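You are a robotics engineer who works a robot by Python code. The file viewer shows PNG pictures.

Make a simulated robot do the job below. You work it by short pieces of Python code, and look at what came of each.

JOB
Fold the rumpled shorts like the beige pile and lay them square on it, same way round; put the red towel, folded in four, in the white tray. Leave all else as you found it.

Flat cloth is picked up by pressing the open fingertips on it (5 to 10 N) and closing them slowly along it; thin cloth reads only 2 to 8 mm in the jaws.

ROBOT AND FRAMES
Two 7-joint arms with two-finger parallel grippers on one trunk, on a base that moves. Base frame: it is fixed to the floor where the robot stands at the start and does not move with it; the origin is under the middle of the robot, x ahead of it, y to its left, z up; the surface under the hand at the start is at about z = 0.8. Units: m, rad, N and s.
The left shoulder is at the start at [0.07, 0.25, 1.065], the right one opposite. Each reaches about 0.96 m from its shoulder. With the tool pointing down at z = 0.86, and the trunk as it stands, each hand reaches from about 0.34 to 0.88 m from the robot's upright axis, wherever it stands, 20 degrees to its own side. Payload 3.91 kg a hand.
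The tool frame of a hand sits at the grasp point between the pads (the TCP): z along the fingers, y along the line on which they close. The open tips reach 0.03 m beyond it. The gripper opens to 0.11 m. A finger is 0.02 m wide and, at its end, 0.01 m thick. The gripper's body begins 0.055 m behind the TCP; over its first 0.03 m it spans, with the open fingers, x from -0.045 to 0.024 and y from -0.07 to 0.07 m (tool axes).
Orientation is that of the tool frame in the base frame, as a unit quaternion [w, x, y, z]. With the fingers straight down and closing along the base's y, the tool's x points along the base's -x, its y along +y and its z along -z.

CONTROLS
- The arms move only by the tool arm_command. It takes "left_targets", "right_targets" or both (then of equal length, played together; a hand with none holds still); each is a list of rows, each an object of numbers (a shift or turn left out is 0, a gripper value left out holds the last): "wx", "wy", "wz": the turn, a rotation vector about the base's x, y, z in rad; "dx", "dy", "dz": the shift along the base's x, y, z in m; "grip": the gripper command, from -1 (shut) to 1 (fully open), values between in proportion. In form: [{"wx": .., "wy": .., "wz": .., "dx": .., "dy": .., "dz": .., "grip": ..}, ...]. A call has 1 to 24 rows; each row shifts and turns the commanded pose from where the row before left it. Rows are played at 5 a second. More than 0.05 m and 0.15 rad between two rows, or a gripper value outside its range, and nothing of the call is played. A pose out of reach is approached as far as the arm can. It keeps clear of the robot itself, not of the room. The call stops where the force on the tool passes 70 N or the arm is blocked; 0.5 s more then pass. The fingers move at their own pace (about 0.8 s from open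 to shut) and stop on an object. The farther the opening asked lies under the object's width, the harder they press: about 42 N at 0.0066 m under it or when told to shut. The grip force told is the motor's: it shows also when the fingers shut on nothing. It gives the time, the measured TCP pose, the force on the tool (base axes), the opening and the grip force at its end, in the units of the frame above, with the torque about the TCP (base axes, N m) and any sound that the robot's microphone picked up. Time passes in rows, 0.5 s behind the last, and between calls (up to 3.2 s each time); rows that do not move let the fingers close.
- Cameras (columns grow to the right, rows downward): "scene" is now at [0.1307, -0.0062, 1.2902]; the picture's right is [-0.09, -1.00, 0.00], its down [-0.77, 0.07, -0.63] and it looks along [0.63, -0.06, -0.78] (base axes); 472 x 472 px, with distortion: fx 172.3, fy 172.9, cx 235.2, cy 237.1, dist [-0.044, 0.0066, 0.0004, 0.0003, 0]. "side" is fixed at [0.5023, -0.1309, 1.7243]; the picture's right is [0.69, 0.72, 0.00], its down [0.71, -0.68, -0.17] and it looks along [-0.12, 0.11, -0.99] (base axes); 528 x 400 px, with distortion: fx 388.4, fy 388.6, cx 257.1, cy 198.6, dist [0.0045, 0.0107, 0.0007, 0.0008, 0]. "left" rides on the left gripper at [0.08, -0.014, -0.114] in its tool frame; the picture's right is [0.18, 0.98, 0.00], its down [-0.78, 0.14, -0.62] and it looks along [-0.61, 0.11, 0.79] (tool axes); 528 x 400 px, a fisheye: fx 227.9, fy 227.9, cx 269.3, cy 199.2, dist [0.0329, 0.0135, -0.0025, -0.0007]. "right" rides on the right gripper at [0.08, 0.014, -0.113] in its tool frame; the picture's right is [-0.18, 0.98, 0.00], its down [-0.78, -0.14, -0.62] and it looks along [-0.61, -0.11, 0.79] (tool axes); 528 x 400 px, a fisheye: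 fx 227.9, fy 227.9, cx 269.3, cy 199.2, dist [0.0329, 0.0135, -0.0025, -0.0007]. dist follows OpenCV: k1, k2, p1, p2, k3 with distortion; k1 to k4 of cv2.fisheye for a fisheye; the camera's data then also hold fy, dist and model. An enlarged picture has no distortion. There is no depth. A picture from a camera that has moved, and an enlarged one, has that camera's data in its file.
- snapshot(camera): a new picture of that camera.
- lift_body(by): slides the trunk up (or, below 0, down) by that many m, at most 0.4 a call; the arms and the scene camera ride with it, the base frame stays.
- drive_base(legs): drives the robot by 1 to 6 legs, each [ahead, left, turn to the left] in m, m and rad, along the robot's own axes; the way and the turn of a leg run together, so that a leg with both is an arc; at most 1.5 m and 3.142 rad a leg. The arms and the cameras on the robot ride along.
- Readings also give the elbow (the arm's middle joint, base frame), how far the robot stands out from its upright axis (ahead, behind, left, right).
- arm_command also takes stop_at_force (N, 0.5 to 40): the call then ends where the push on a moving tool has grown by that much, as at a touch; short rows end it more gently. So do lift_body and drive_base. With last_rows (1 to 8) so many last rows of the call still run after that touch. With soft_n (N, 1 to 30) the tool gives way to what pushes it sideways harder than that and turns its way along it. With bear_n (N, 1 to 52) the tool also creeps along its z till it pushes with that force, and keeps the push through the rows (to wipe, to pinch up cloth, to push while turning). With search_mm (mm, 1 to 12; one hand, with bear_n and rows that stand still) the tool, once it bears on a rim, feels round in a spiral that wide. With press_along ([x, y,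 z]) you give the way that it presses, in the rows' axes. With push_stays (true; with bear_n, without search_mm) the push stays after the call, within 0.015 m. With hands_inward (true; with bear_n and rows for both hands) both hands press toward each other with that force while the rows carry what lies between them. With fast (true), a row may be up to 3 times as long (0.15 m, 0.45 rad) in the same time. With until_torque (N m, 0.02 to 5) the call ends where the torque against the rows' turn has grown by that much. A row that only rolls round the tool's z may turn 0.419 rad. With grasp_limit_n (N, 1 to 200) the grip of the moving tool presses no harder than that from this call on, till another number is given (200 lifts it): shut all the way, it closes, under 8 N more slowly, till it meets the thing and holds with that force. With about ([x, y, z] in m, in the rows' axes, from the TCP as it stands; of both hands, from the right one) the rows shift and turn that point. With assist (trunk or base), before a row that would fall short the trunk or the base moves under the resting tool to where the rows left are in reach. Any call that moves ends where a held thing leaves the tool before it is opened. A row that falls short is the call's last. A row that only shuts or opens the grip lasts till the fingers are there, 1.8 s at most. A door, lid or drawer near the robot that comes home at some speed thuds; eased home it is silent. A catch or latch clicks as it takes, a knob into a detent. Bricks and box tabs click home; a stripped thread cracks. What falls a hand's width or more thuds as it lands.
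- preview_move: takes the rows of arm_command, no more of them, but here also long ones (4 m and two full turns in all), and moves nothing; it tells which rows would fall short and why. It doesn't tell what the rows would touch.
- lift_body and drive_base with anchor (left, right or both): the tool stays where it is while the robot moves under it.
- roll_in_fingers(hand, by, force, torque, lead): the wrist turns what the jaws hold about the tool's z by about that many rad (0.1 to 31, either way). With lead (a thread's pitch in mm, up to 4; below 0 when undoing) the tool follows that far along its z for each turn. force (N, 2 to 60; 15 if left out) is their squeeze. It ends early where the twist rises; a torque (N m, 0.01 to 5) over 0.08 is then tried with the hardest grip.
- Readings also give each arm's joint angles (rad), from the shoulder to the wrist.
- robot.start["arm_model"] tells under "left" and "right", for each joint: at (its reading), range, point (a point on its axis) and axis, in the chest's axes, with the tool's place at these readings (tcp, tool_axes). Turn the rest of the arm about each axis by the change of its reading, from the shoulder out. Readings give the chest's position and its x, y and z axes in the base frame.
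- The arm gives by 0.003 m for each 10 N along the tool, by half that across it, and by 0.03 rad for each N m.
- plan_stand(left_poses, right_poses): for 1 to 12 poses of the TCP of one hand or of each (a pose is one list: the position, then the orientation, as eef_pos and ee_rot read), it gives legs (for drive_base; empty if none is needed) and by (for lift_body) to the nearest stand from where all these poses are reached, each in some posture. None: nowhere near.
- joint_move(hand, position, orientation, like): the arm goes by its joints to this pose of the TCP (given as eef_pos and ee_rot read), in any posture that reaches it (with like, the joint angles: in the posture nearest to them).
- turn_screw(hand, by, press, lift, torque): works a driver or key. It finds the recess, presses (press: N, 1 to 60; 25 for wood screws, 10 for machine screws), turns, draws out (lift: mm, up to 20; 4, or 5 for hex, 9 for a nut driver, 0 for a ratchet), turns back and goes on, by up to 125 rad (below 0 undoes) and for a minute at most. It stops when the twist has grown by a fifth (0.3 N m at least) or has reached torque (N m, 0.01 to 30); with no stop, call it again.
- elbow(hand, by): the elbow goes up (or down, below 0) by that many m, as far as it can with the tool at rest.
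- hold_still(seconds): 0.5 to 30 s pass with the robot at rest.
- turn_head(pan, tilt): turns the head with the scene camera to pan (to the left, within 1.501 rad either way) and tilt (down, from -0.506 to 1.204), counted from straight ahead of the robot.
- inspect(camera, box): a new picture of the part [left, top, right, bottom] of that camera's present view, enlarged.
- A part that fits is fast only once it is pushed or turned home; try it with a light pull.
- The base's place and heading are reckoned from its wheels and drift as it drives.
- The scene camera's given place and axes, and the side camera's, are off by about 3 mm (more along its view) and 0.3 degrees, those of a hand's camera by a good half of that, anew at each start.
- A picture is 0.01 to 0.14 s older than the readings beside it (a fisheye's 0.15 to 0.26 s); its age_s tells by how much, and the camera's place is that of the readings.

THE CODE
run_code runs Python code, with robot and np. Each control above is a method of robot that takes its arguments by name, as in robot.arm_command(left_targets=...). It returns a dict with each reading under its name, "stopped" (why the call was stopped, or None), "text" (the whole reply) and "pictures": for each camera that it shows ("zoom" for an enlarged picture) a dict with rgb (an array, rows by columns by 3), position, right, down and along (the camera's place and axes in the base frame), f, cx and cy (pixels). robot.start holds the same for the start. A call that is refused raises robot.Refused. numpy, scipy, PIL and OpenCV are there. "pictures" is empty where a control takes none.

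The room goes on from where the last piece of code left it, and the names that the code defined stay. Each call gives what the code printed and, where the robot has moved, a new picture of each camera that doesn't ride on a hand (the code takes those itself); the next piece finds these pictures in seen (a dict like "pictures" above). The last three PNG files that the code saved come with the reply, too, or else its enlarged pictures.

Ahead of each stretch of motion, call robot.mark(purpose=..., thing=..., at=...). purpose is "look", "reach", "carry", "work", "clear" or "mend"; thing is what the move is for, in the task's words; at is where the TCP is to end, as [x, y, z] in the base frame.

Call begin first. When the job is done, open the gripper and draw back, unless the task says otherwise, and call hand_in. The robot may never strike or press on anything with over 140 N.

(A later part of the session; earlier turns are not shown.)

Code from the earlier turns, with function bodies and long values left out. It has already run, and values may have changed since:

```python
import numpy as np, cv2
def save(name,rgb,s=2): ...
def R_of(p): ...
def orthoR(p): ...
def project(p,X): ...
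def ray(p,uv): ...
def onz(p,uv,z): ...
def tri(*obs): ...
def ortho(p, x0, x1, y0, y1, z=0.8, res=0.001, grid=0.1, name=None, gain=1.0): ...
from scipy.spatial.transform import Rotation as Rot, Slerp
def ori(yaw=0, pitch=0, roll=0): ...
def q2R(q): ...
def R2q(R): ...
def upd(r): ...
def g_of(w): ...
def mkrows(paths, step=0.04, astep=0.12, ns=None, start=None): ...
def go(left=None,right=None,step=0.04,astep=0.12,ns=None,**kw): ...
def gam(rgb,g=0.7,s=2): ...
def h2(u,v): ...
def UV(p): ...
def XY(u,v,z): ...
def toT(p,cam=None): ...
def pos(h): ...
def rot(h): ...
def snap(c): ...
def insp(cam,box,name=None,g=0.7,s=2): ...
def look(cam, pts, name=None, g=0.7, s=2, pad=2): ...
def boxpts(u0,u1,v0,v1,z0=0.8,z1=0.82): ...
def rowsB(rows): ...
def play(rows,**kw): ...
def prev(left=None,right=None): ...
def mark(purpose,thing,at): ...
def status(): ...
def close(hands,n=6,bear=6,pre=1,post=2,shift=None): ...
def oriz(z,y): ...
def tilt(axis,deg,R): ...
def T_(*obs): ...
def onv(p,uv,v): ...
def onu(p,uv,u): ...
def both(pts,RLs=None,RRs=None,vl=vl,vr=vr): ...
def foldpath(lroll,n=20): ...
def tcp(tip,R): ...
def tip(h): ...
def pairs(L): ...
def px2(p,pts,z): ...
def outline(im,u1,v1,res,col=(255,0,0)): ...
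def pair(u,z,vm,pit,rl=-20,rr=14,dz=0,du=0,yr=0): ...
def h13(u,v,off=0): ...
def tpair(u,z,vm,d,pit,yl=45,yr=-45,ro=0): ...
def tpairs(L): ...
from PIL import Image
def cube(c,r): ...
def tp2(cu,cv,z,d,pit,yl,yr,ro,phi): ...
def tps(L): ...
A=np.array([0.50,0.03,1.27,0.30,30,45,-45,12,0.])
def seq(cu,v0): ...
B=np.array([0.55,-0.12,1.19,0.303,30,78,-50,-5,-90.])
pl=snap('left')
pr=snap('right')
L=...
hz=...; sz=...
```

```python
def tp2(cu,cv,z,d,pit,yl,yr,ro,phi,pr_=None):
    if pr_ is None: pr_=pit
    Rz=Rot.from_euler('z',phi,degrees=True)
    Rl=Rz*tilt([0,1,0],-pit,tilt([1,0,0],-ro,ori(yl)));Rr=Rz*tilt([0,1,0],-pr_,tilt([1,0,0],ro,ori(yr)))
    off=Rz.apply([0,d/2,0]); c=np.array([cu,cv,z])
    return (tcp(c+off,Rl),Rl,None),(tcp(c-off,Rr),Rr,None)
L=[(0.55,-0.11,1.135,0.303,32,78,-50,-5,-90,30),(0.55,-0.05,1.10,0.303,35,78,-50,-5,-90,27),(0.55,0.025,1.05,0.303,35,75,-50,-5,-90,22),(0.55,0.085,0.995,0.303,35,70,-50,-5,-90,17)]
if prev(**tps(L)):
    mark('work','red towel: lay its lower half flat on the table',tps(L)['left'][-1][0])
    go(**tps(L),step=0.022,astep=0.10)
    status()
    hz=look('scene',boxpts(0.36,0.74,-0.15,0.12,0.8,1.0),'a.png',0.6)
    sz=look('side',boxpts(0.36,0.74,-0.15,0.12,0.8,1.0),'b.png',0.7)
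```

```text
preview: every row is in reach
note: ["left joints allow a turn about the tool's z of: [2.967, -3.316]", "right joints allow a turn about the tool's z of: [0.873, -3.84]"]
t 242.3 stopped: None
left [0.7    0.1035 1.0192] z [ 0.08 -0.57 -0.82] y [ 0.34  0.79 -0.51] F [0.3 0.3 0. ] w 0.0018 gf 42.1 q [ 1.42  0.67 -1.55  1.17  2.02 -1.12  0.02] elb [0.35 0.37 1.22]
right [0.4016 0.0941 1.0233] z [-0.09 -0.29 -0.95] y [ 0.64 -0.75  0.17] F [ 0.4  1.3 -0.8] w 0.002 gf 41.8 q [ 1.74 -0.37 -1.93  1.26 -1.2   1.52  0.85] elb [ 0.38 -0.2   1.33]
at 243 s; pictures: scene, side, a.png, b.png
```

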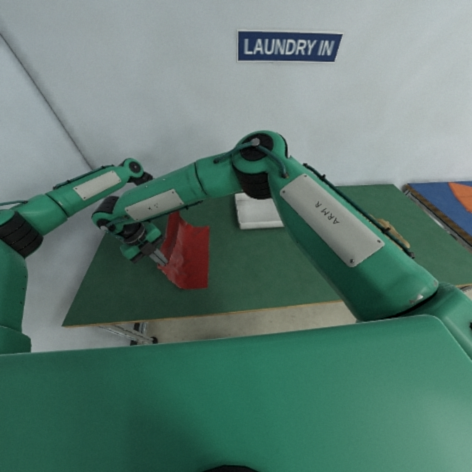

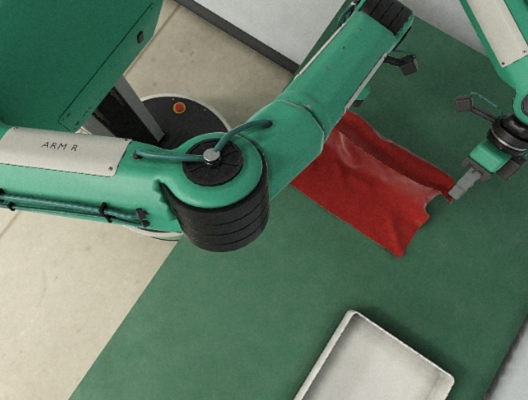

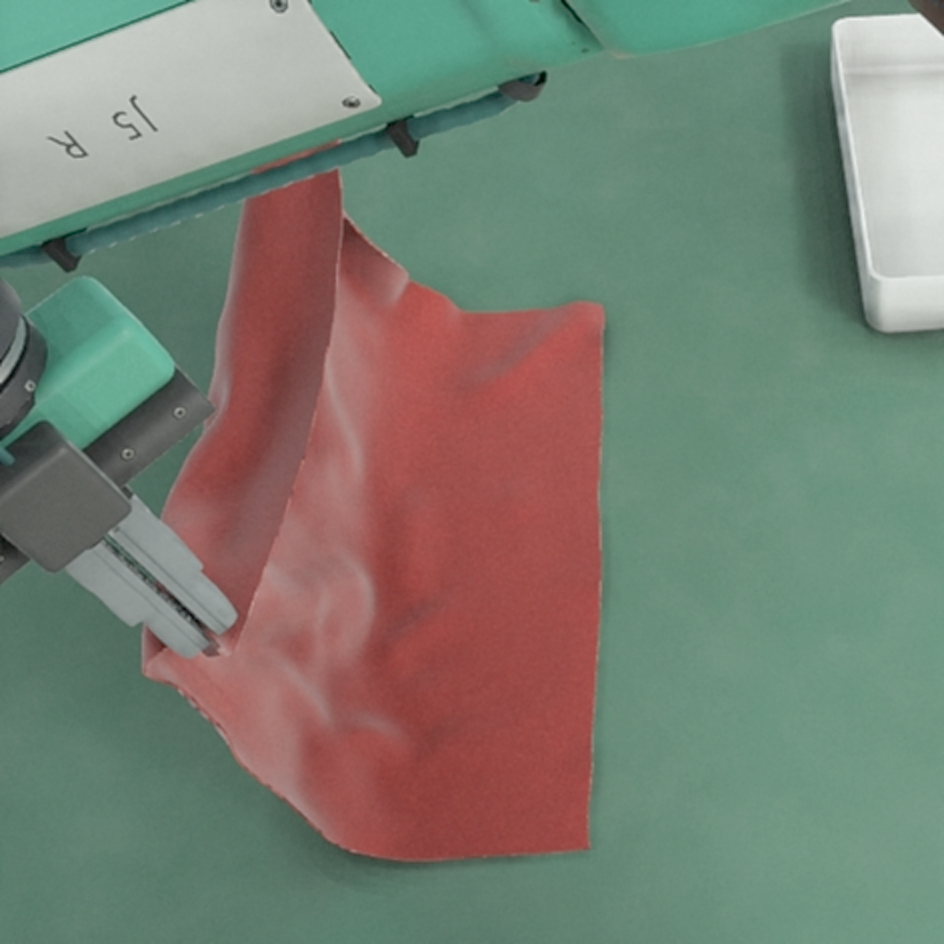

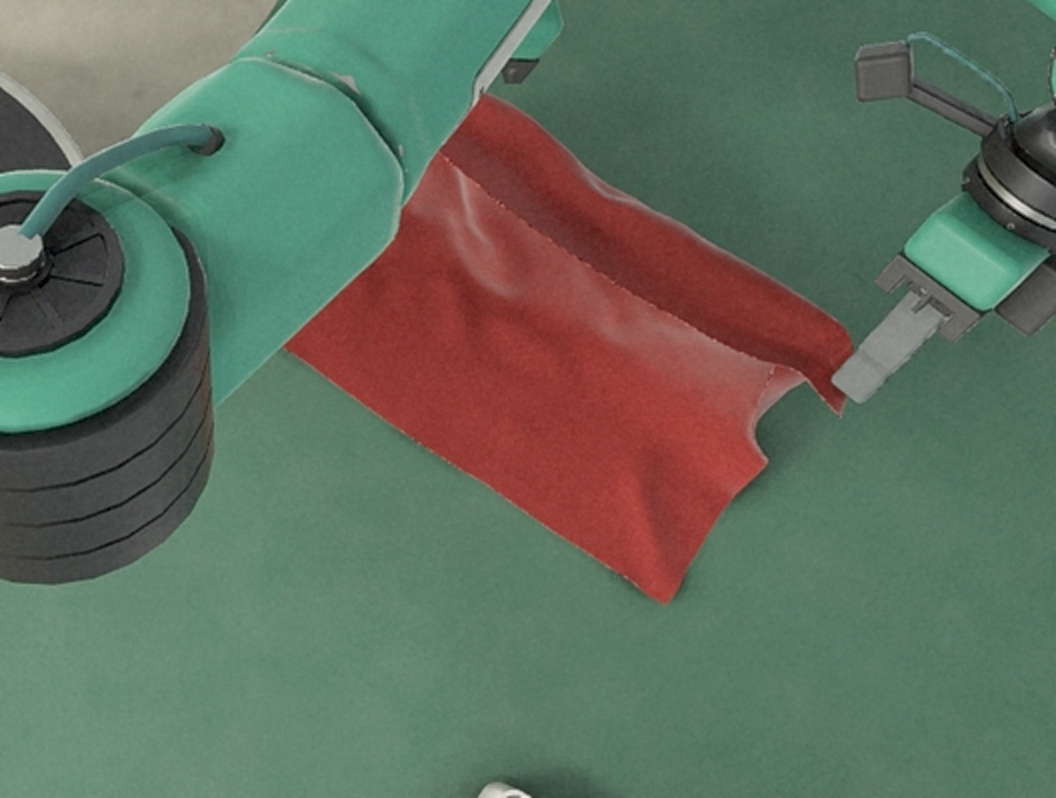

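```python
print(onz(hz,[h2(589,849),h2(603,308),h2(600,580),h2(400,860),h2(463,312)],0.802))
print(onz(sz,[h2(668,603),h2(287,348),h2(735,495)],0.802))
a=look('side',boxpts(0.62,0.75,-0.08,0.1,0.8,1.0),'a.png',0.7)
pl=snap('left'); pr=snap('right')
Image.fromarray(gam(pl['rgb'],0.7,2)).save('b.png')
Image.fromarray(gam(pr['rgb'],0.7,2)).save('c.png')
```

```text
[[ 0.3825144  -0.03150482  0.802     ]
 [ 0.73068984 -0.03725965  0.802     ]
 [ 0.53255935 -0.03614529  0.802     ]
 [ 0.38522114  0.05728157  0.802     ]
 [ 0.73509994  0.0486798   0.802     ]]
[[ 0.73301898 -0.03393765  0.802     ]
 [ 0.42195882 -0.03044816  0.802     ]
 [ 0.7339425   0.05524215  0.802     ]]
at 243 s; pictures: a.png, b.png, c.png
```

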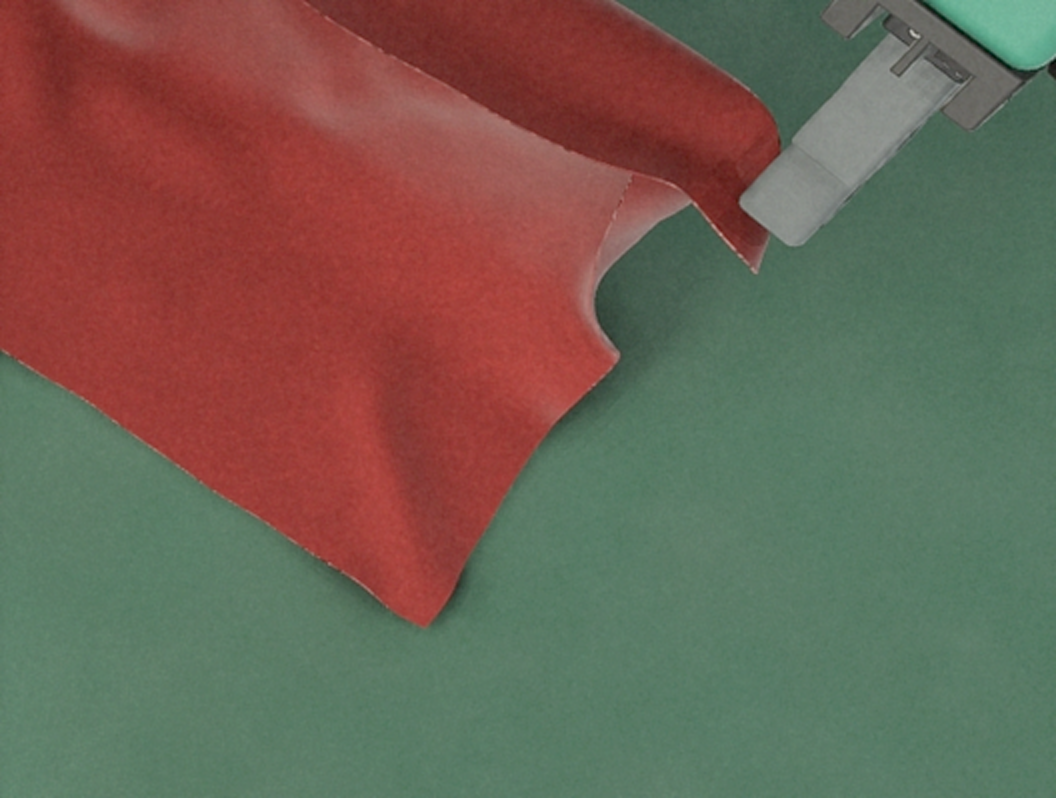

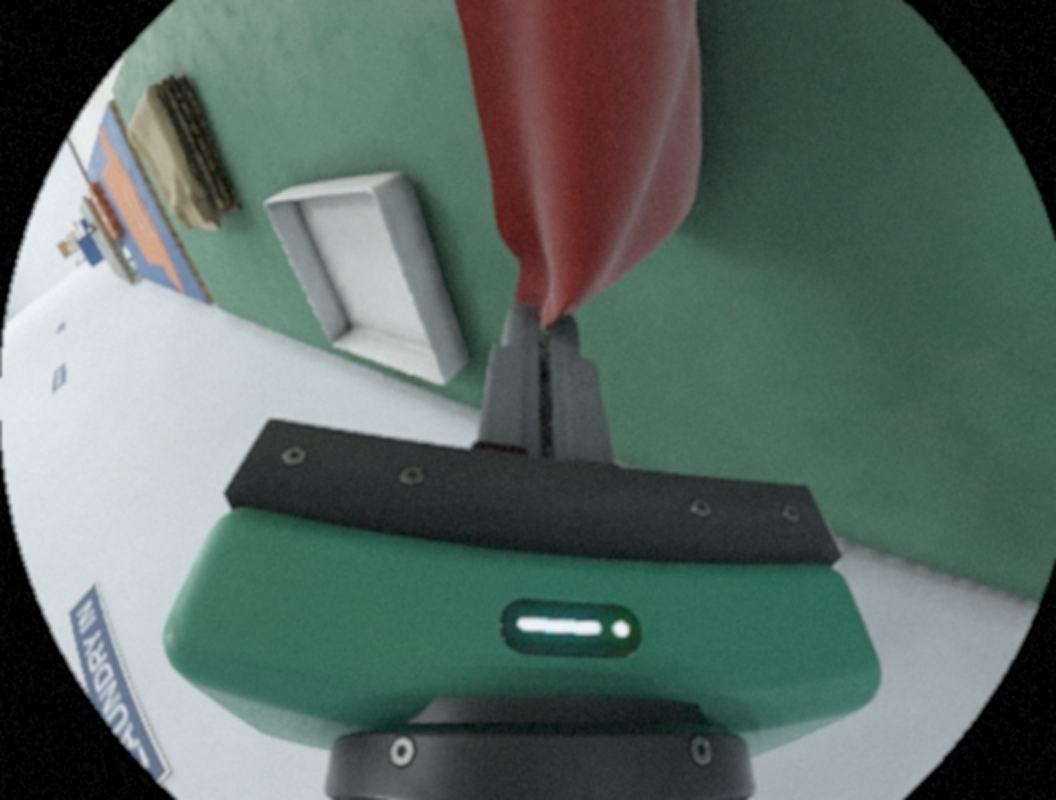

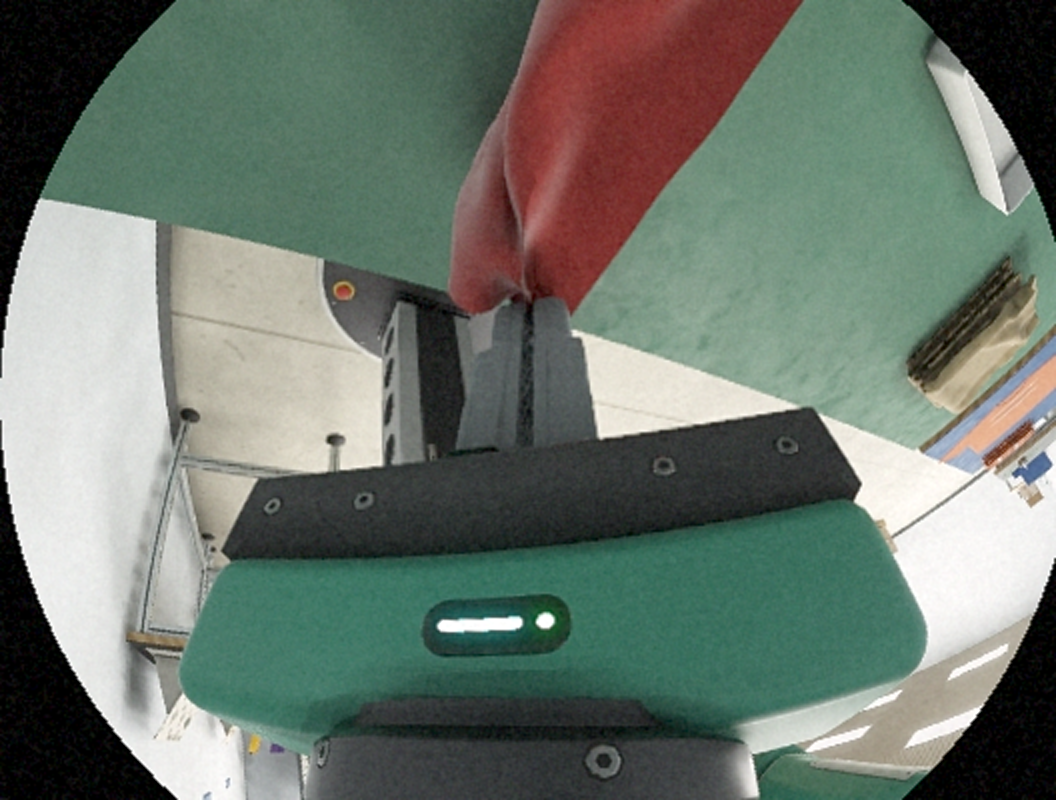

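```python
def hp(u,v,z,pit,yaw,out,side,phi=-90):
    # side +1 left, -1 right; out>0: fingers lean outward
    Rz=Rot.from_euler('z',phi,degrees=True)
    R=Rz*tilt([0,1,0],-pit,tilt([1,0,0],side*out,ori(yaw)))
    return (tcp([u,v,z],R),R,None)
Ll=[hp(0.706,0.085,0.965,42,68,18,1),hp(0.709,0.062,0.935,48,62,28,1)]
Lr=[hp(0.402,0.085,0.965,20,-50,6,-1),hp(0.404,0.058,0.937,26,-48,8,-1)]
if prev(left=Ll,right=Lr):
    mark('work','red towel: first fold, held edge over to the hem',Ll[-1][0])
    go(left=Ll,right=Lr,step=0.02,astep=0.08)
    status()
    hz=look('scene',boxpts(0.36,0.76,-0.08,0.17,0.8,0.95),'a.png',0.6)
    sz=look('side',boxpts(0.55,0.76,-0.08,0.17,0.8,0.95),'b.png',0.7)
    pl=snap('left'); pr=snap('right')
    Image.fromarray(np.vstack([gam(pl['rgb'],0.7,1.5),gam(pr['rgb'],0.7,1.5)])).save('c.png')
```

```text
preview: every row is in reach
note: ["left joints allow a turn about the tool's z of: [2.967, -3.665]", "right joints allow a turn about the tool's z of: [2.094, -3.665]"]
t 244.5 stopped: None
left [0.695  0.0811 0.9525] z [ 0.47 -0.65 -0.59] y [ 0.42  0.76 -0.5 ] F [0.4 0.6 0.5] w 0.0018 gf 42.2 q [ 1.18  0.78 -1.48  1.4   1.87 -0.48 -0.  ] elb [0.3  0.4  1.16]
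right [0.4083 0.0716 0.9627] z [-0.14 -0.43 -0.89] y [ 0.66 -0.71  0.24] F [ 0.6  1.2 -0.7] w 0.002 gf 41.7 q [ 1.59 -0.4  -2.    1.14 -1.26  1.64  0.78] elb [ 0.38 -0.19  1.27]
at 245 s; pictures: scene, side, a.png, b.png, c.png
```

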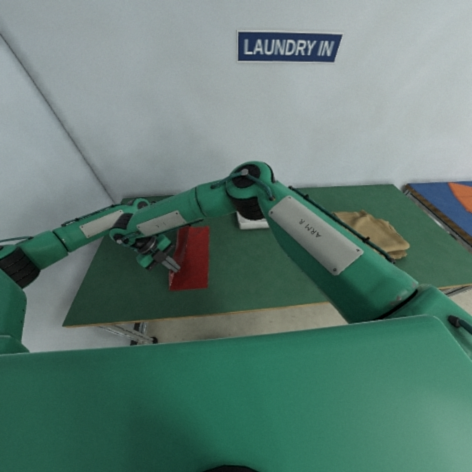

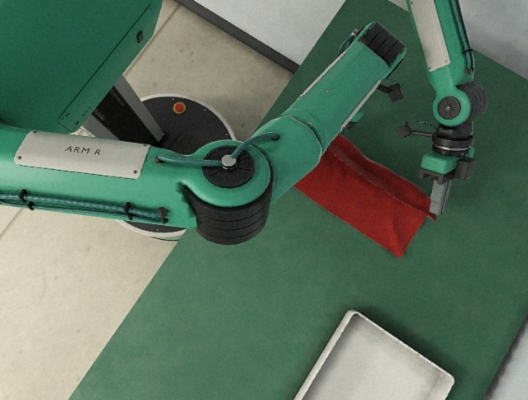

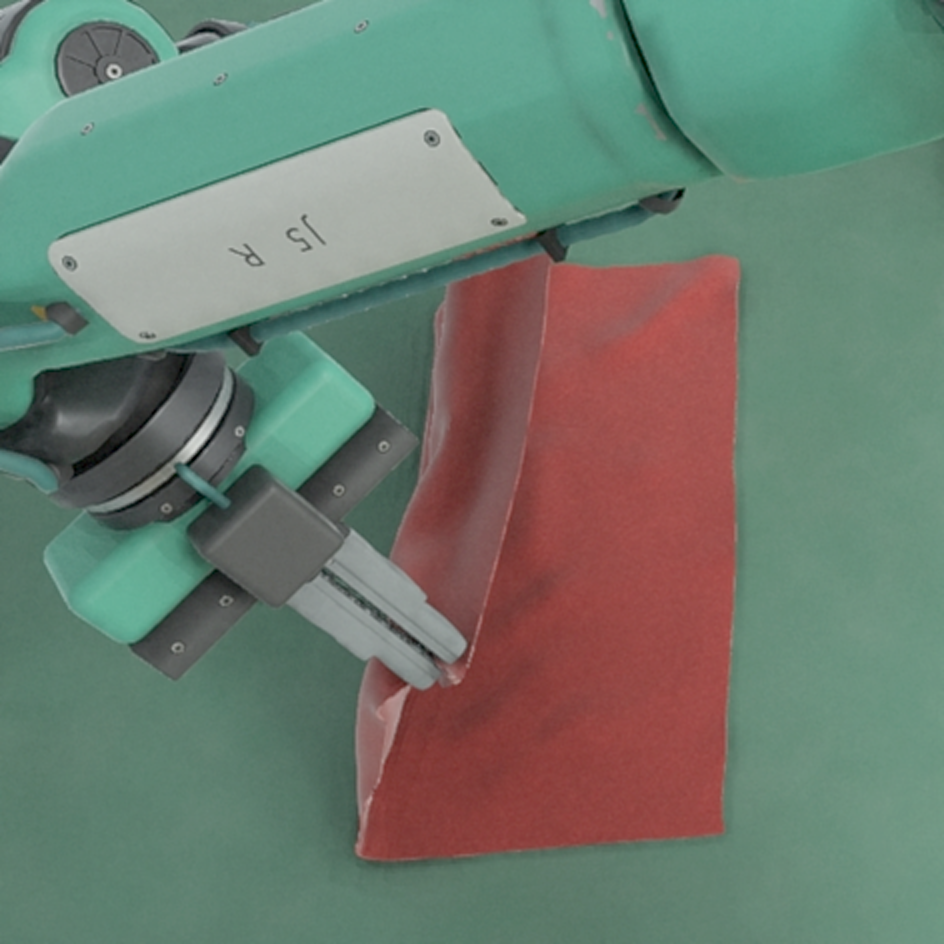

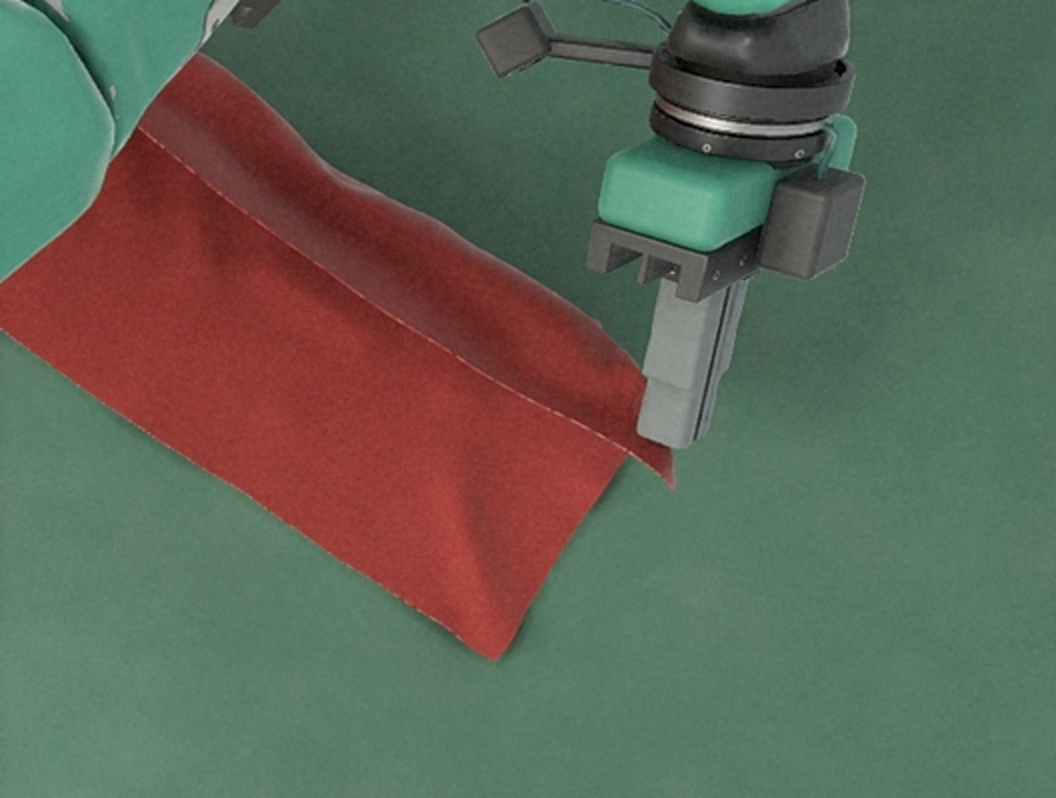

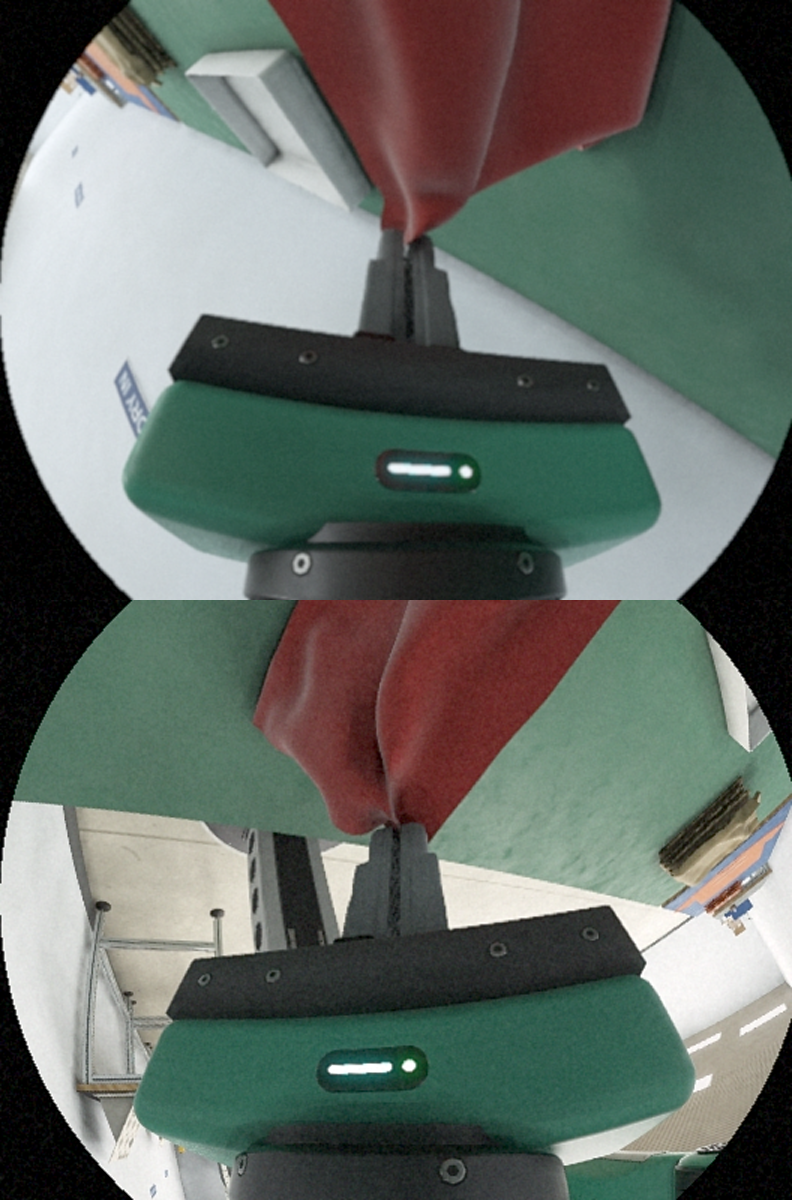

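```python
for z in (0.802,0.815,0.83):
    print(z,onz(pl,[(640/1.5,125/1.5),(583/1.5,149/1.5),(670/1.5,5/1.5)],z).round(3).tolist())
print(onz(hz,[h2(358,855),h2(722,833),h2(738,259)],0.803))
print(T_((hz,(449,684)),(pr,(520,305))))
a=insp('left',[250,40,460,180],'a.png',0.6)
b=insp('scene',project(snap('scene'),np.array([[0.40,0.08,0.9]]))[0].repeat(2)[[0,2,1,3]]+np.array([-25,-25,25,25]),'b.png',0.6)
```

```text
0.802 [[0.704, 0.132, 0.802], [0.74, 0.101, 0.802], [0.633, 0.132, 0.802]]
0.815 [[0.694, 0.133, 0.815], [0.727, 0.105, 0.815], [0.628, 0.133, 0.815]]
0.83 [[0.683, 0.134, 0.83], [0.713, 0.108, 0.83], [0.623, 0.134, 0.83]]
[[ 0.38672656  0.13020968  0.803     ]
 [ 0.38222621 -0.03064778  0.803     ]
 [ 0.73165555 -0.03684465  0.803     ]]
(array([0.4026, 0.0621, 0.9222]), [0.0002, 0.0002])
at 245 s; pictures: a.png, b.png
```

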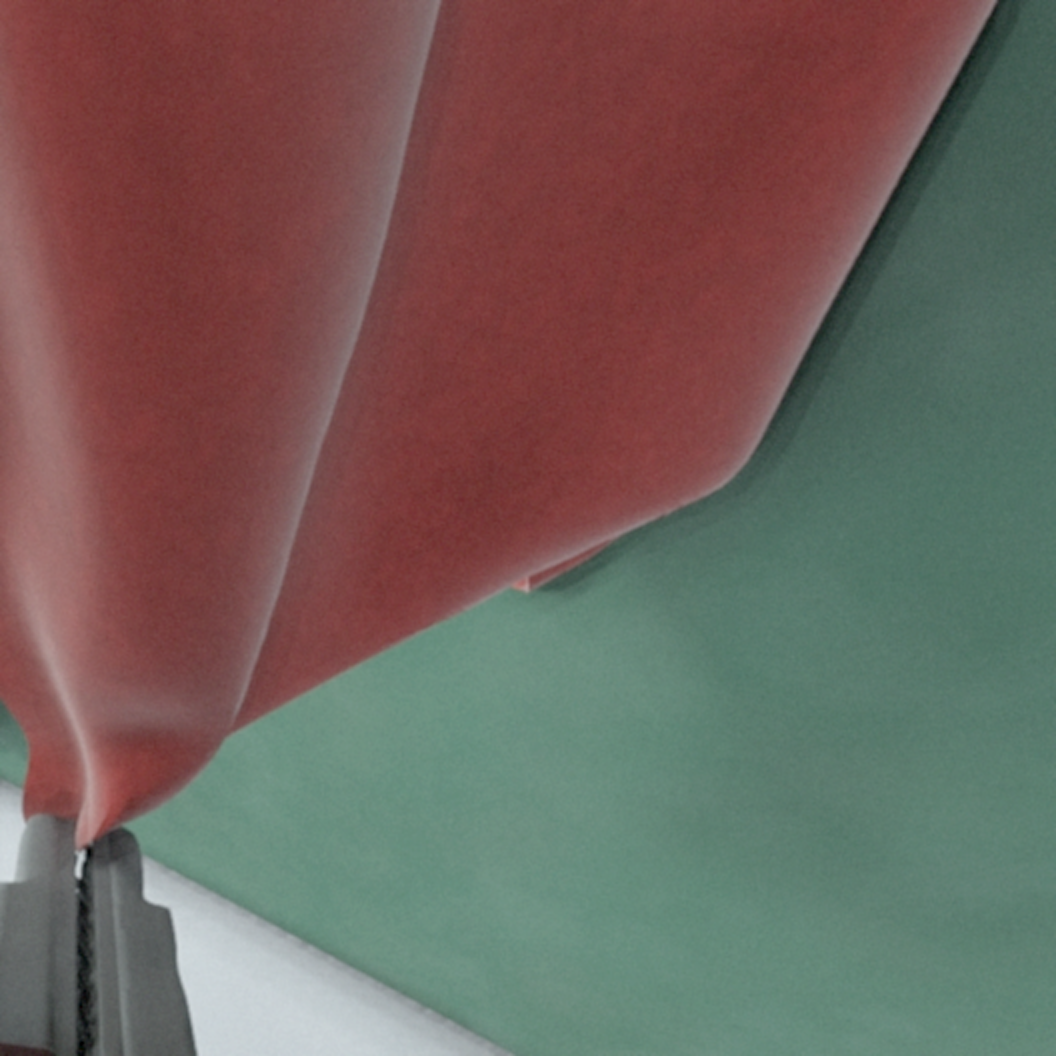

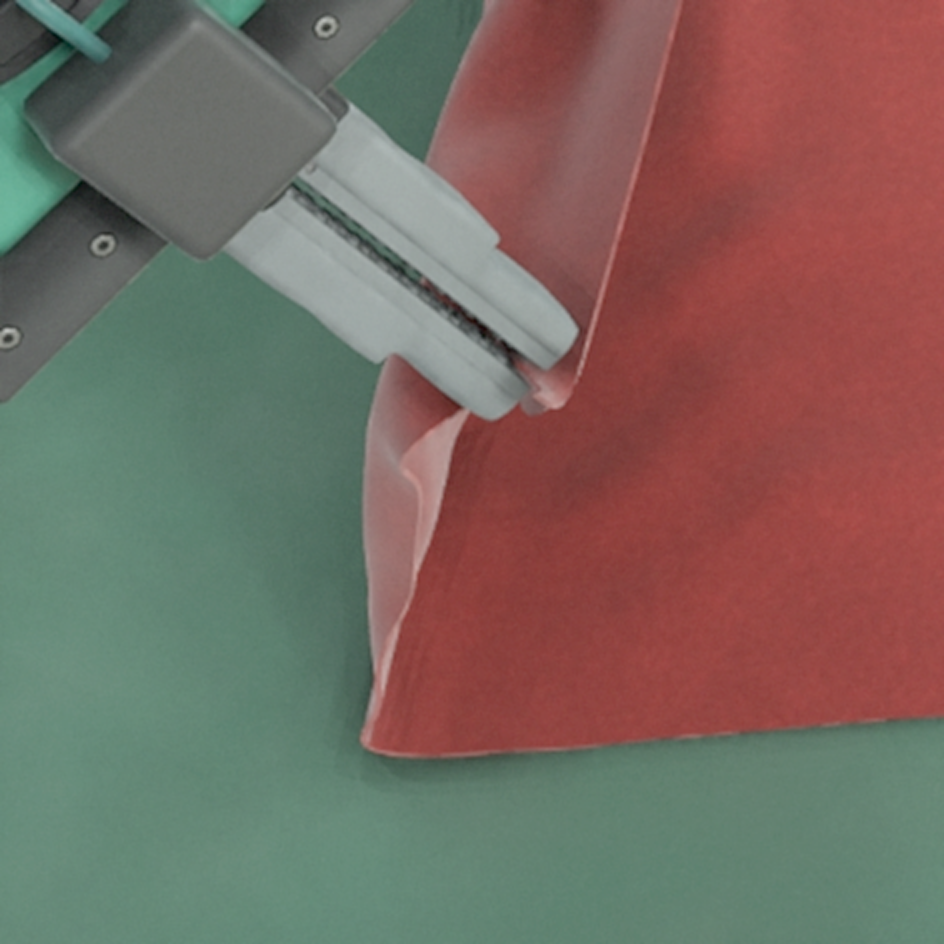

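```python
Ll=[hp(0.709,0.105,0.972,46,64,30,1),hp(0.709,0.16,0.925,44,66,32,1),hp(0.709,0.205,0.878,42,66,32,1)]
Lr=[hp(0.404,0.10,0.975,12,-50,8,-1),hp(0.404,0.157,0.93,-3,-50,8,-1),hp(0.404,0.205,0.885,-12,-50,8,-1)]
if prev(left=Ll,right=Lr):
    mark('mend','red towel: unroll its far edge before the fold',Ll[-1][0])
    go(left=Ll,right=Lr,step=0.022,astep=0.09)
    status()
    hz=look('scene',boxpts(0.36,0.76,-0.08,0.25,0.8,0.9),'a.png',0.6)
    sz=look('side',boxpts(0.55,0.76,-0.08,0.25,0.8,0.9),'b.png',0.7)
    pl=snap('left'); pr=snap('right')
    Image.fromarray(np.vstack([gam(pl['rgb'],0.7,1.5),gam(pr['rgb'],0.7,1.5)])).save('c.png')
```

```text
preview: every row is in reach
note: ["left joints allow a turn about the tool's z of: [2.618, -3.84]", "right joints allow a turn about the tool's z of: [2.269, -3.665]"]
t 247.4 stopped: None
left [0.692  0.2222 0.8969] z [ 0.53 -0.57 -0.63] y [ 0.35  0.82 -0.46] F [0.3 0.3 0.2] w 0.0018 gf 42.1 q [ 1.03  0.9  -1.37  1.25  2.06 -0.54 -0.34] elb [0.25 0.44 1.14]
right [0.4076 0.1981 0.915 ] z [-0.13  0.2  -0.97] y [ 0.64 -0.73 -0.24] F [ 0.7  1.  -1.1] w 0.002 gf 41.7 q [ 1.41 -0.39 -1.88  1.08 -1.42  1.09  0.71] elb [ 0.38 -0.2   1.21]
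at 248 s; pictures: scene, side, a.png, b.png, c.png
```

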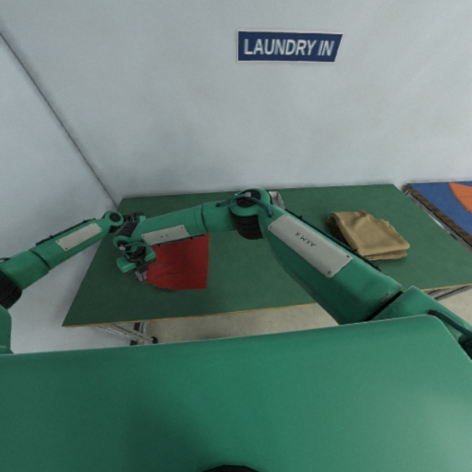

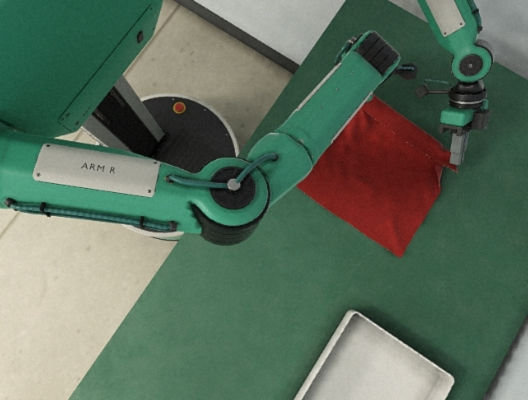

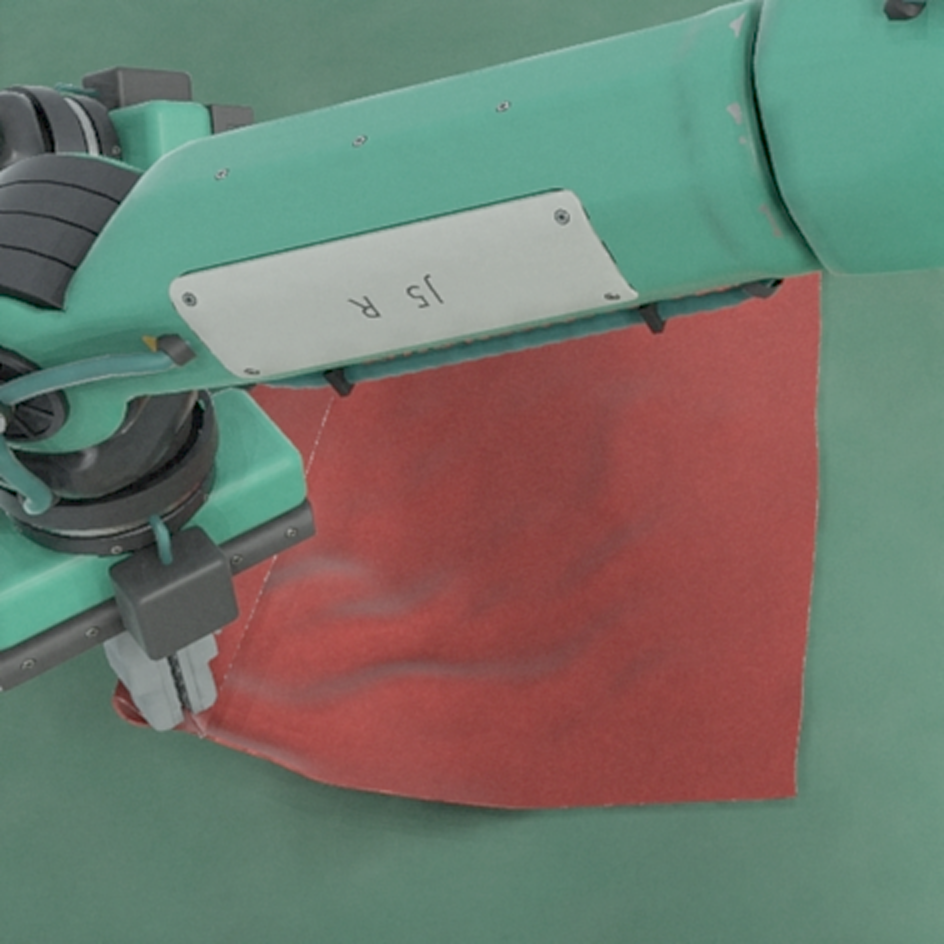

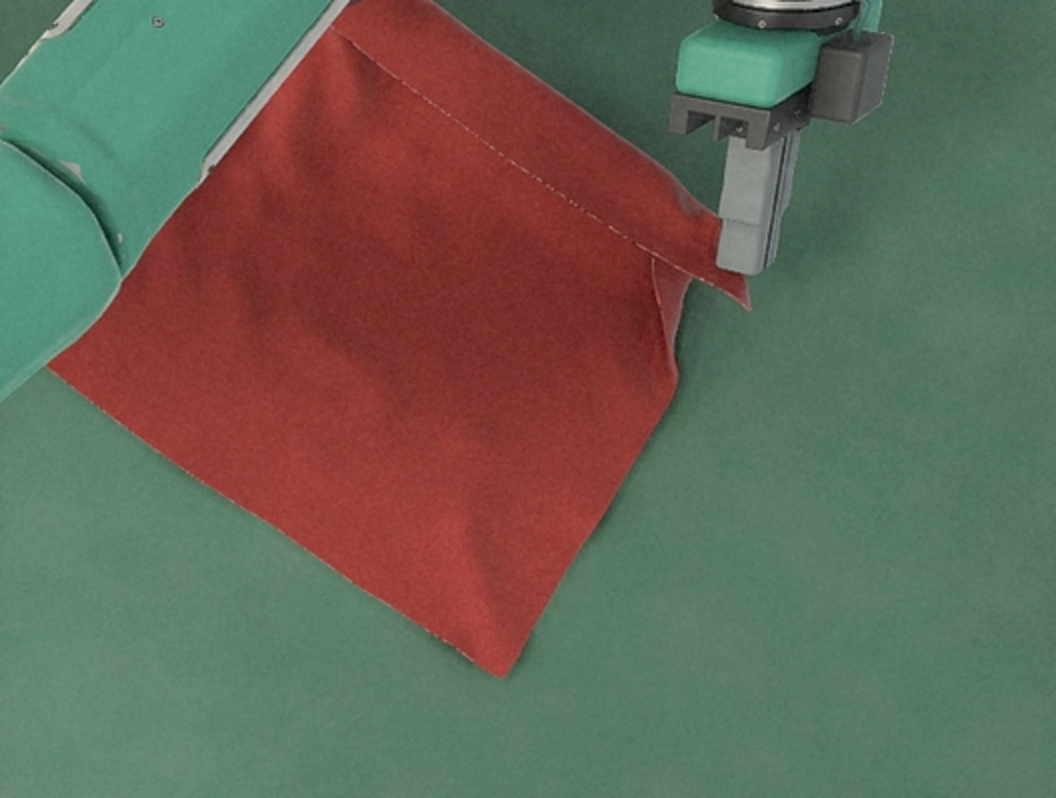

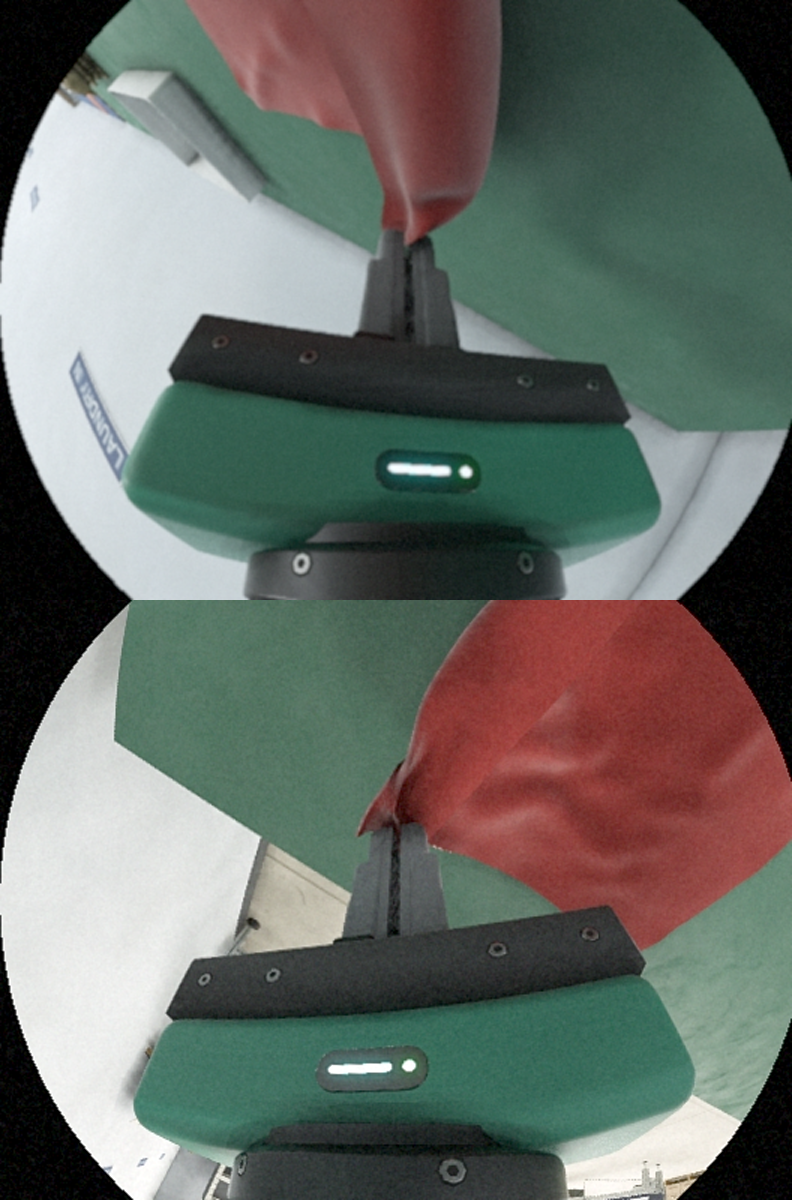

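```python
print(onz(sz,[h2(678,385),h2(503,679),h2(50,367),h2(610,500)],0.805))
print(onz(hz,[h2(797,796),h2(520,809)],0.802))
print(T_((sz,(750,309)),(pl,(383/1.5*2,230/1.5*2))))
a=look('side',boxpts(0.66,0.75,0.10,0.24,0.8,0.88),'a.png',0.7)
```

```text
[[ 0.73056547  0.15703664  0.805     ]
 [ 0.7319354  -0.03534859  0.805     ]
 [ 0.43777515 -0.02794168  0.805     ]
 [ 0.73131537  0.08059348  0.805     ]]
[[ 0.37964934 -0.02654286  0.802     ]
 [ 0.38474052  0.09396176  0.802     ]]
(array([0.7219, 0.1839, 0.8705]), [0.0009, 0.0009])
at 248 s; pictures: a.png
```

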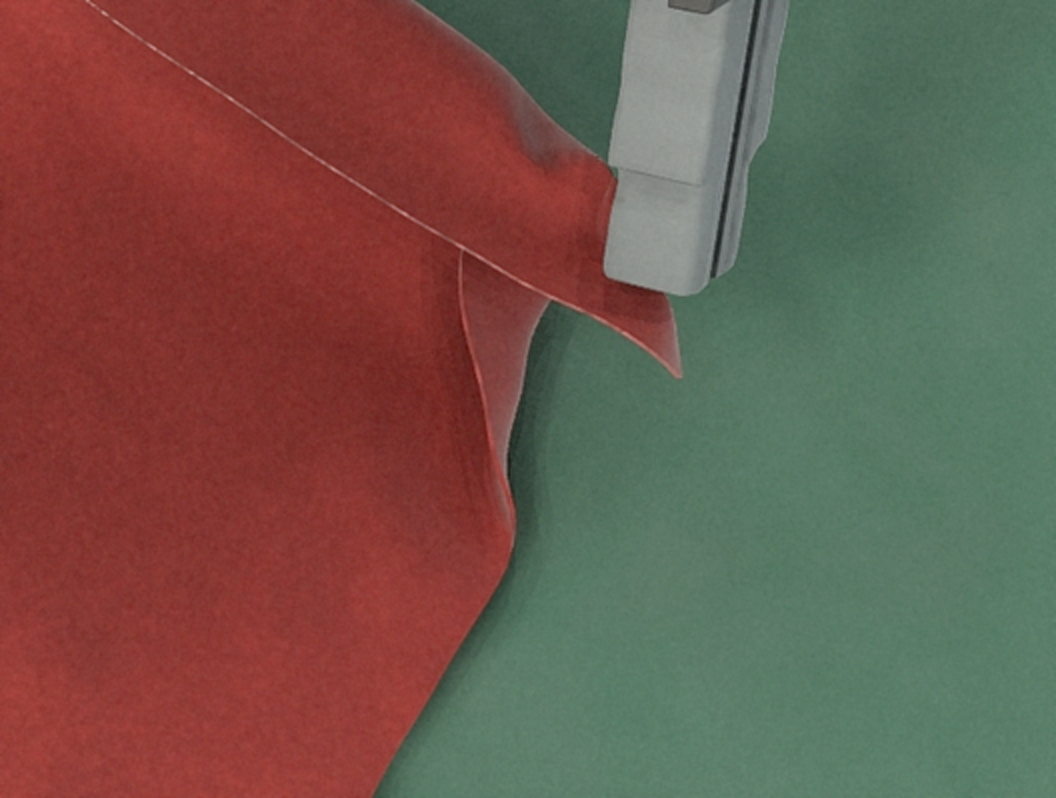

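```python
Ll=[hp(0.709,0.17,0.912,58,58,22,1),hp(0.709,0.12,0.945,70,52,14,1),hp(0.709,0.065,0.935,68,48,10,1),hp(0.709,0.028,0.897,55,46,8,1)]
Lr=[hp(0.404,0.17,0.915,-3,-50,8,-1),hp(0.404,0.12,0.948,10,-48,8,-1),hp(0.404,0.062,0.938,24,-46,8,-1),hp(0.404,0.022,0.899,30,-45,8,-1)]
if prev(left=Ll,right=Lr):
    mark('work','red towel: first fold, held edge over to the hem',Ll[-1][0])
    go(left=Ll,right=Lr,step=0.022,astep=0.09)
    status()
    hz=look('scene',boxpts(0.36,0.76,-0.08,0.17,0.8,0.9),'a.png',0.6)
    sz=look('side',boxpts(0.55,0.76,-0.08,0.17,0.8,0.9),'b.png',0.7)
    pl=snap('left'); pr=snap('right')
    Image.fromarray(np.vstack([gam(pl['rgb'],0.7,1.5),gam(pr['rgb'],0.7,1.5)])).save('c.png')
```

```text
preview: every row is in reach
note: ["left joints allow a turn about the tool's z of: [2.269, -4.014]", "right joints allow a turn about the tool's z of: [2.269, -3.665]"]
t 250.6 stopped: None
left [0.706  0.0523 0.9138] z [ 0.15 -0.81 -0.57] y [ 0.69  0.5  -0.53] F [0.2 0.8 0.1] w 0.0018 gf 41.8 q [ 1.08  0.55 -1.27  0.98  2.18 -0.97 -0.71] elb [0.33 0.33 1.11]
right [0.4086 0.0379 0.9244] z [-0.15 -0.5  -0.86] y [ 0.7  -0.66  0.27] F [ 0.3  1.4 -0.5] w 0.0022 gf 42.0 q [ 1.53 -0.38 -2.06  1.16 -1.3   1.65  0.74] elb [ 0.39 -0.2   1.25]
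at 251 s; pictures: scene, side, a.png, b.png, c.png
```

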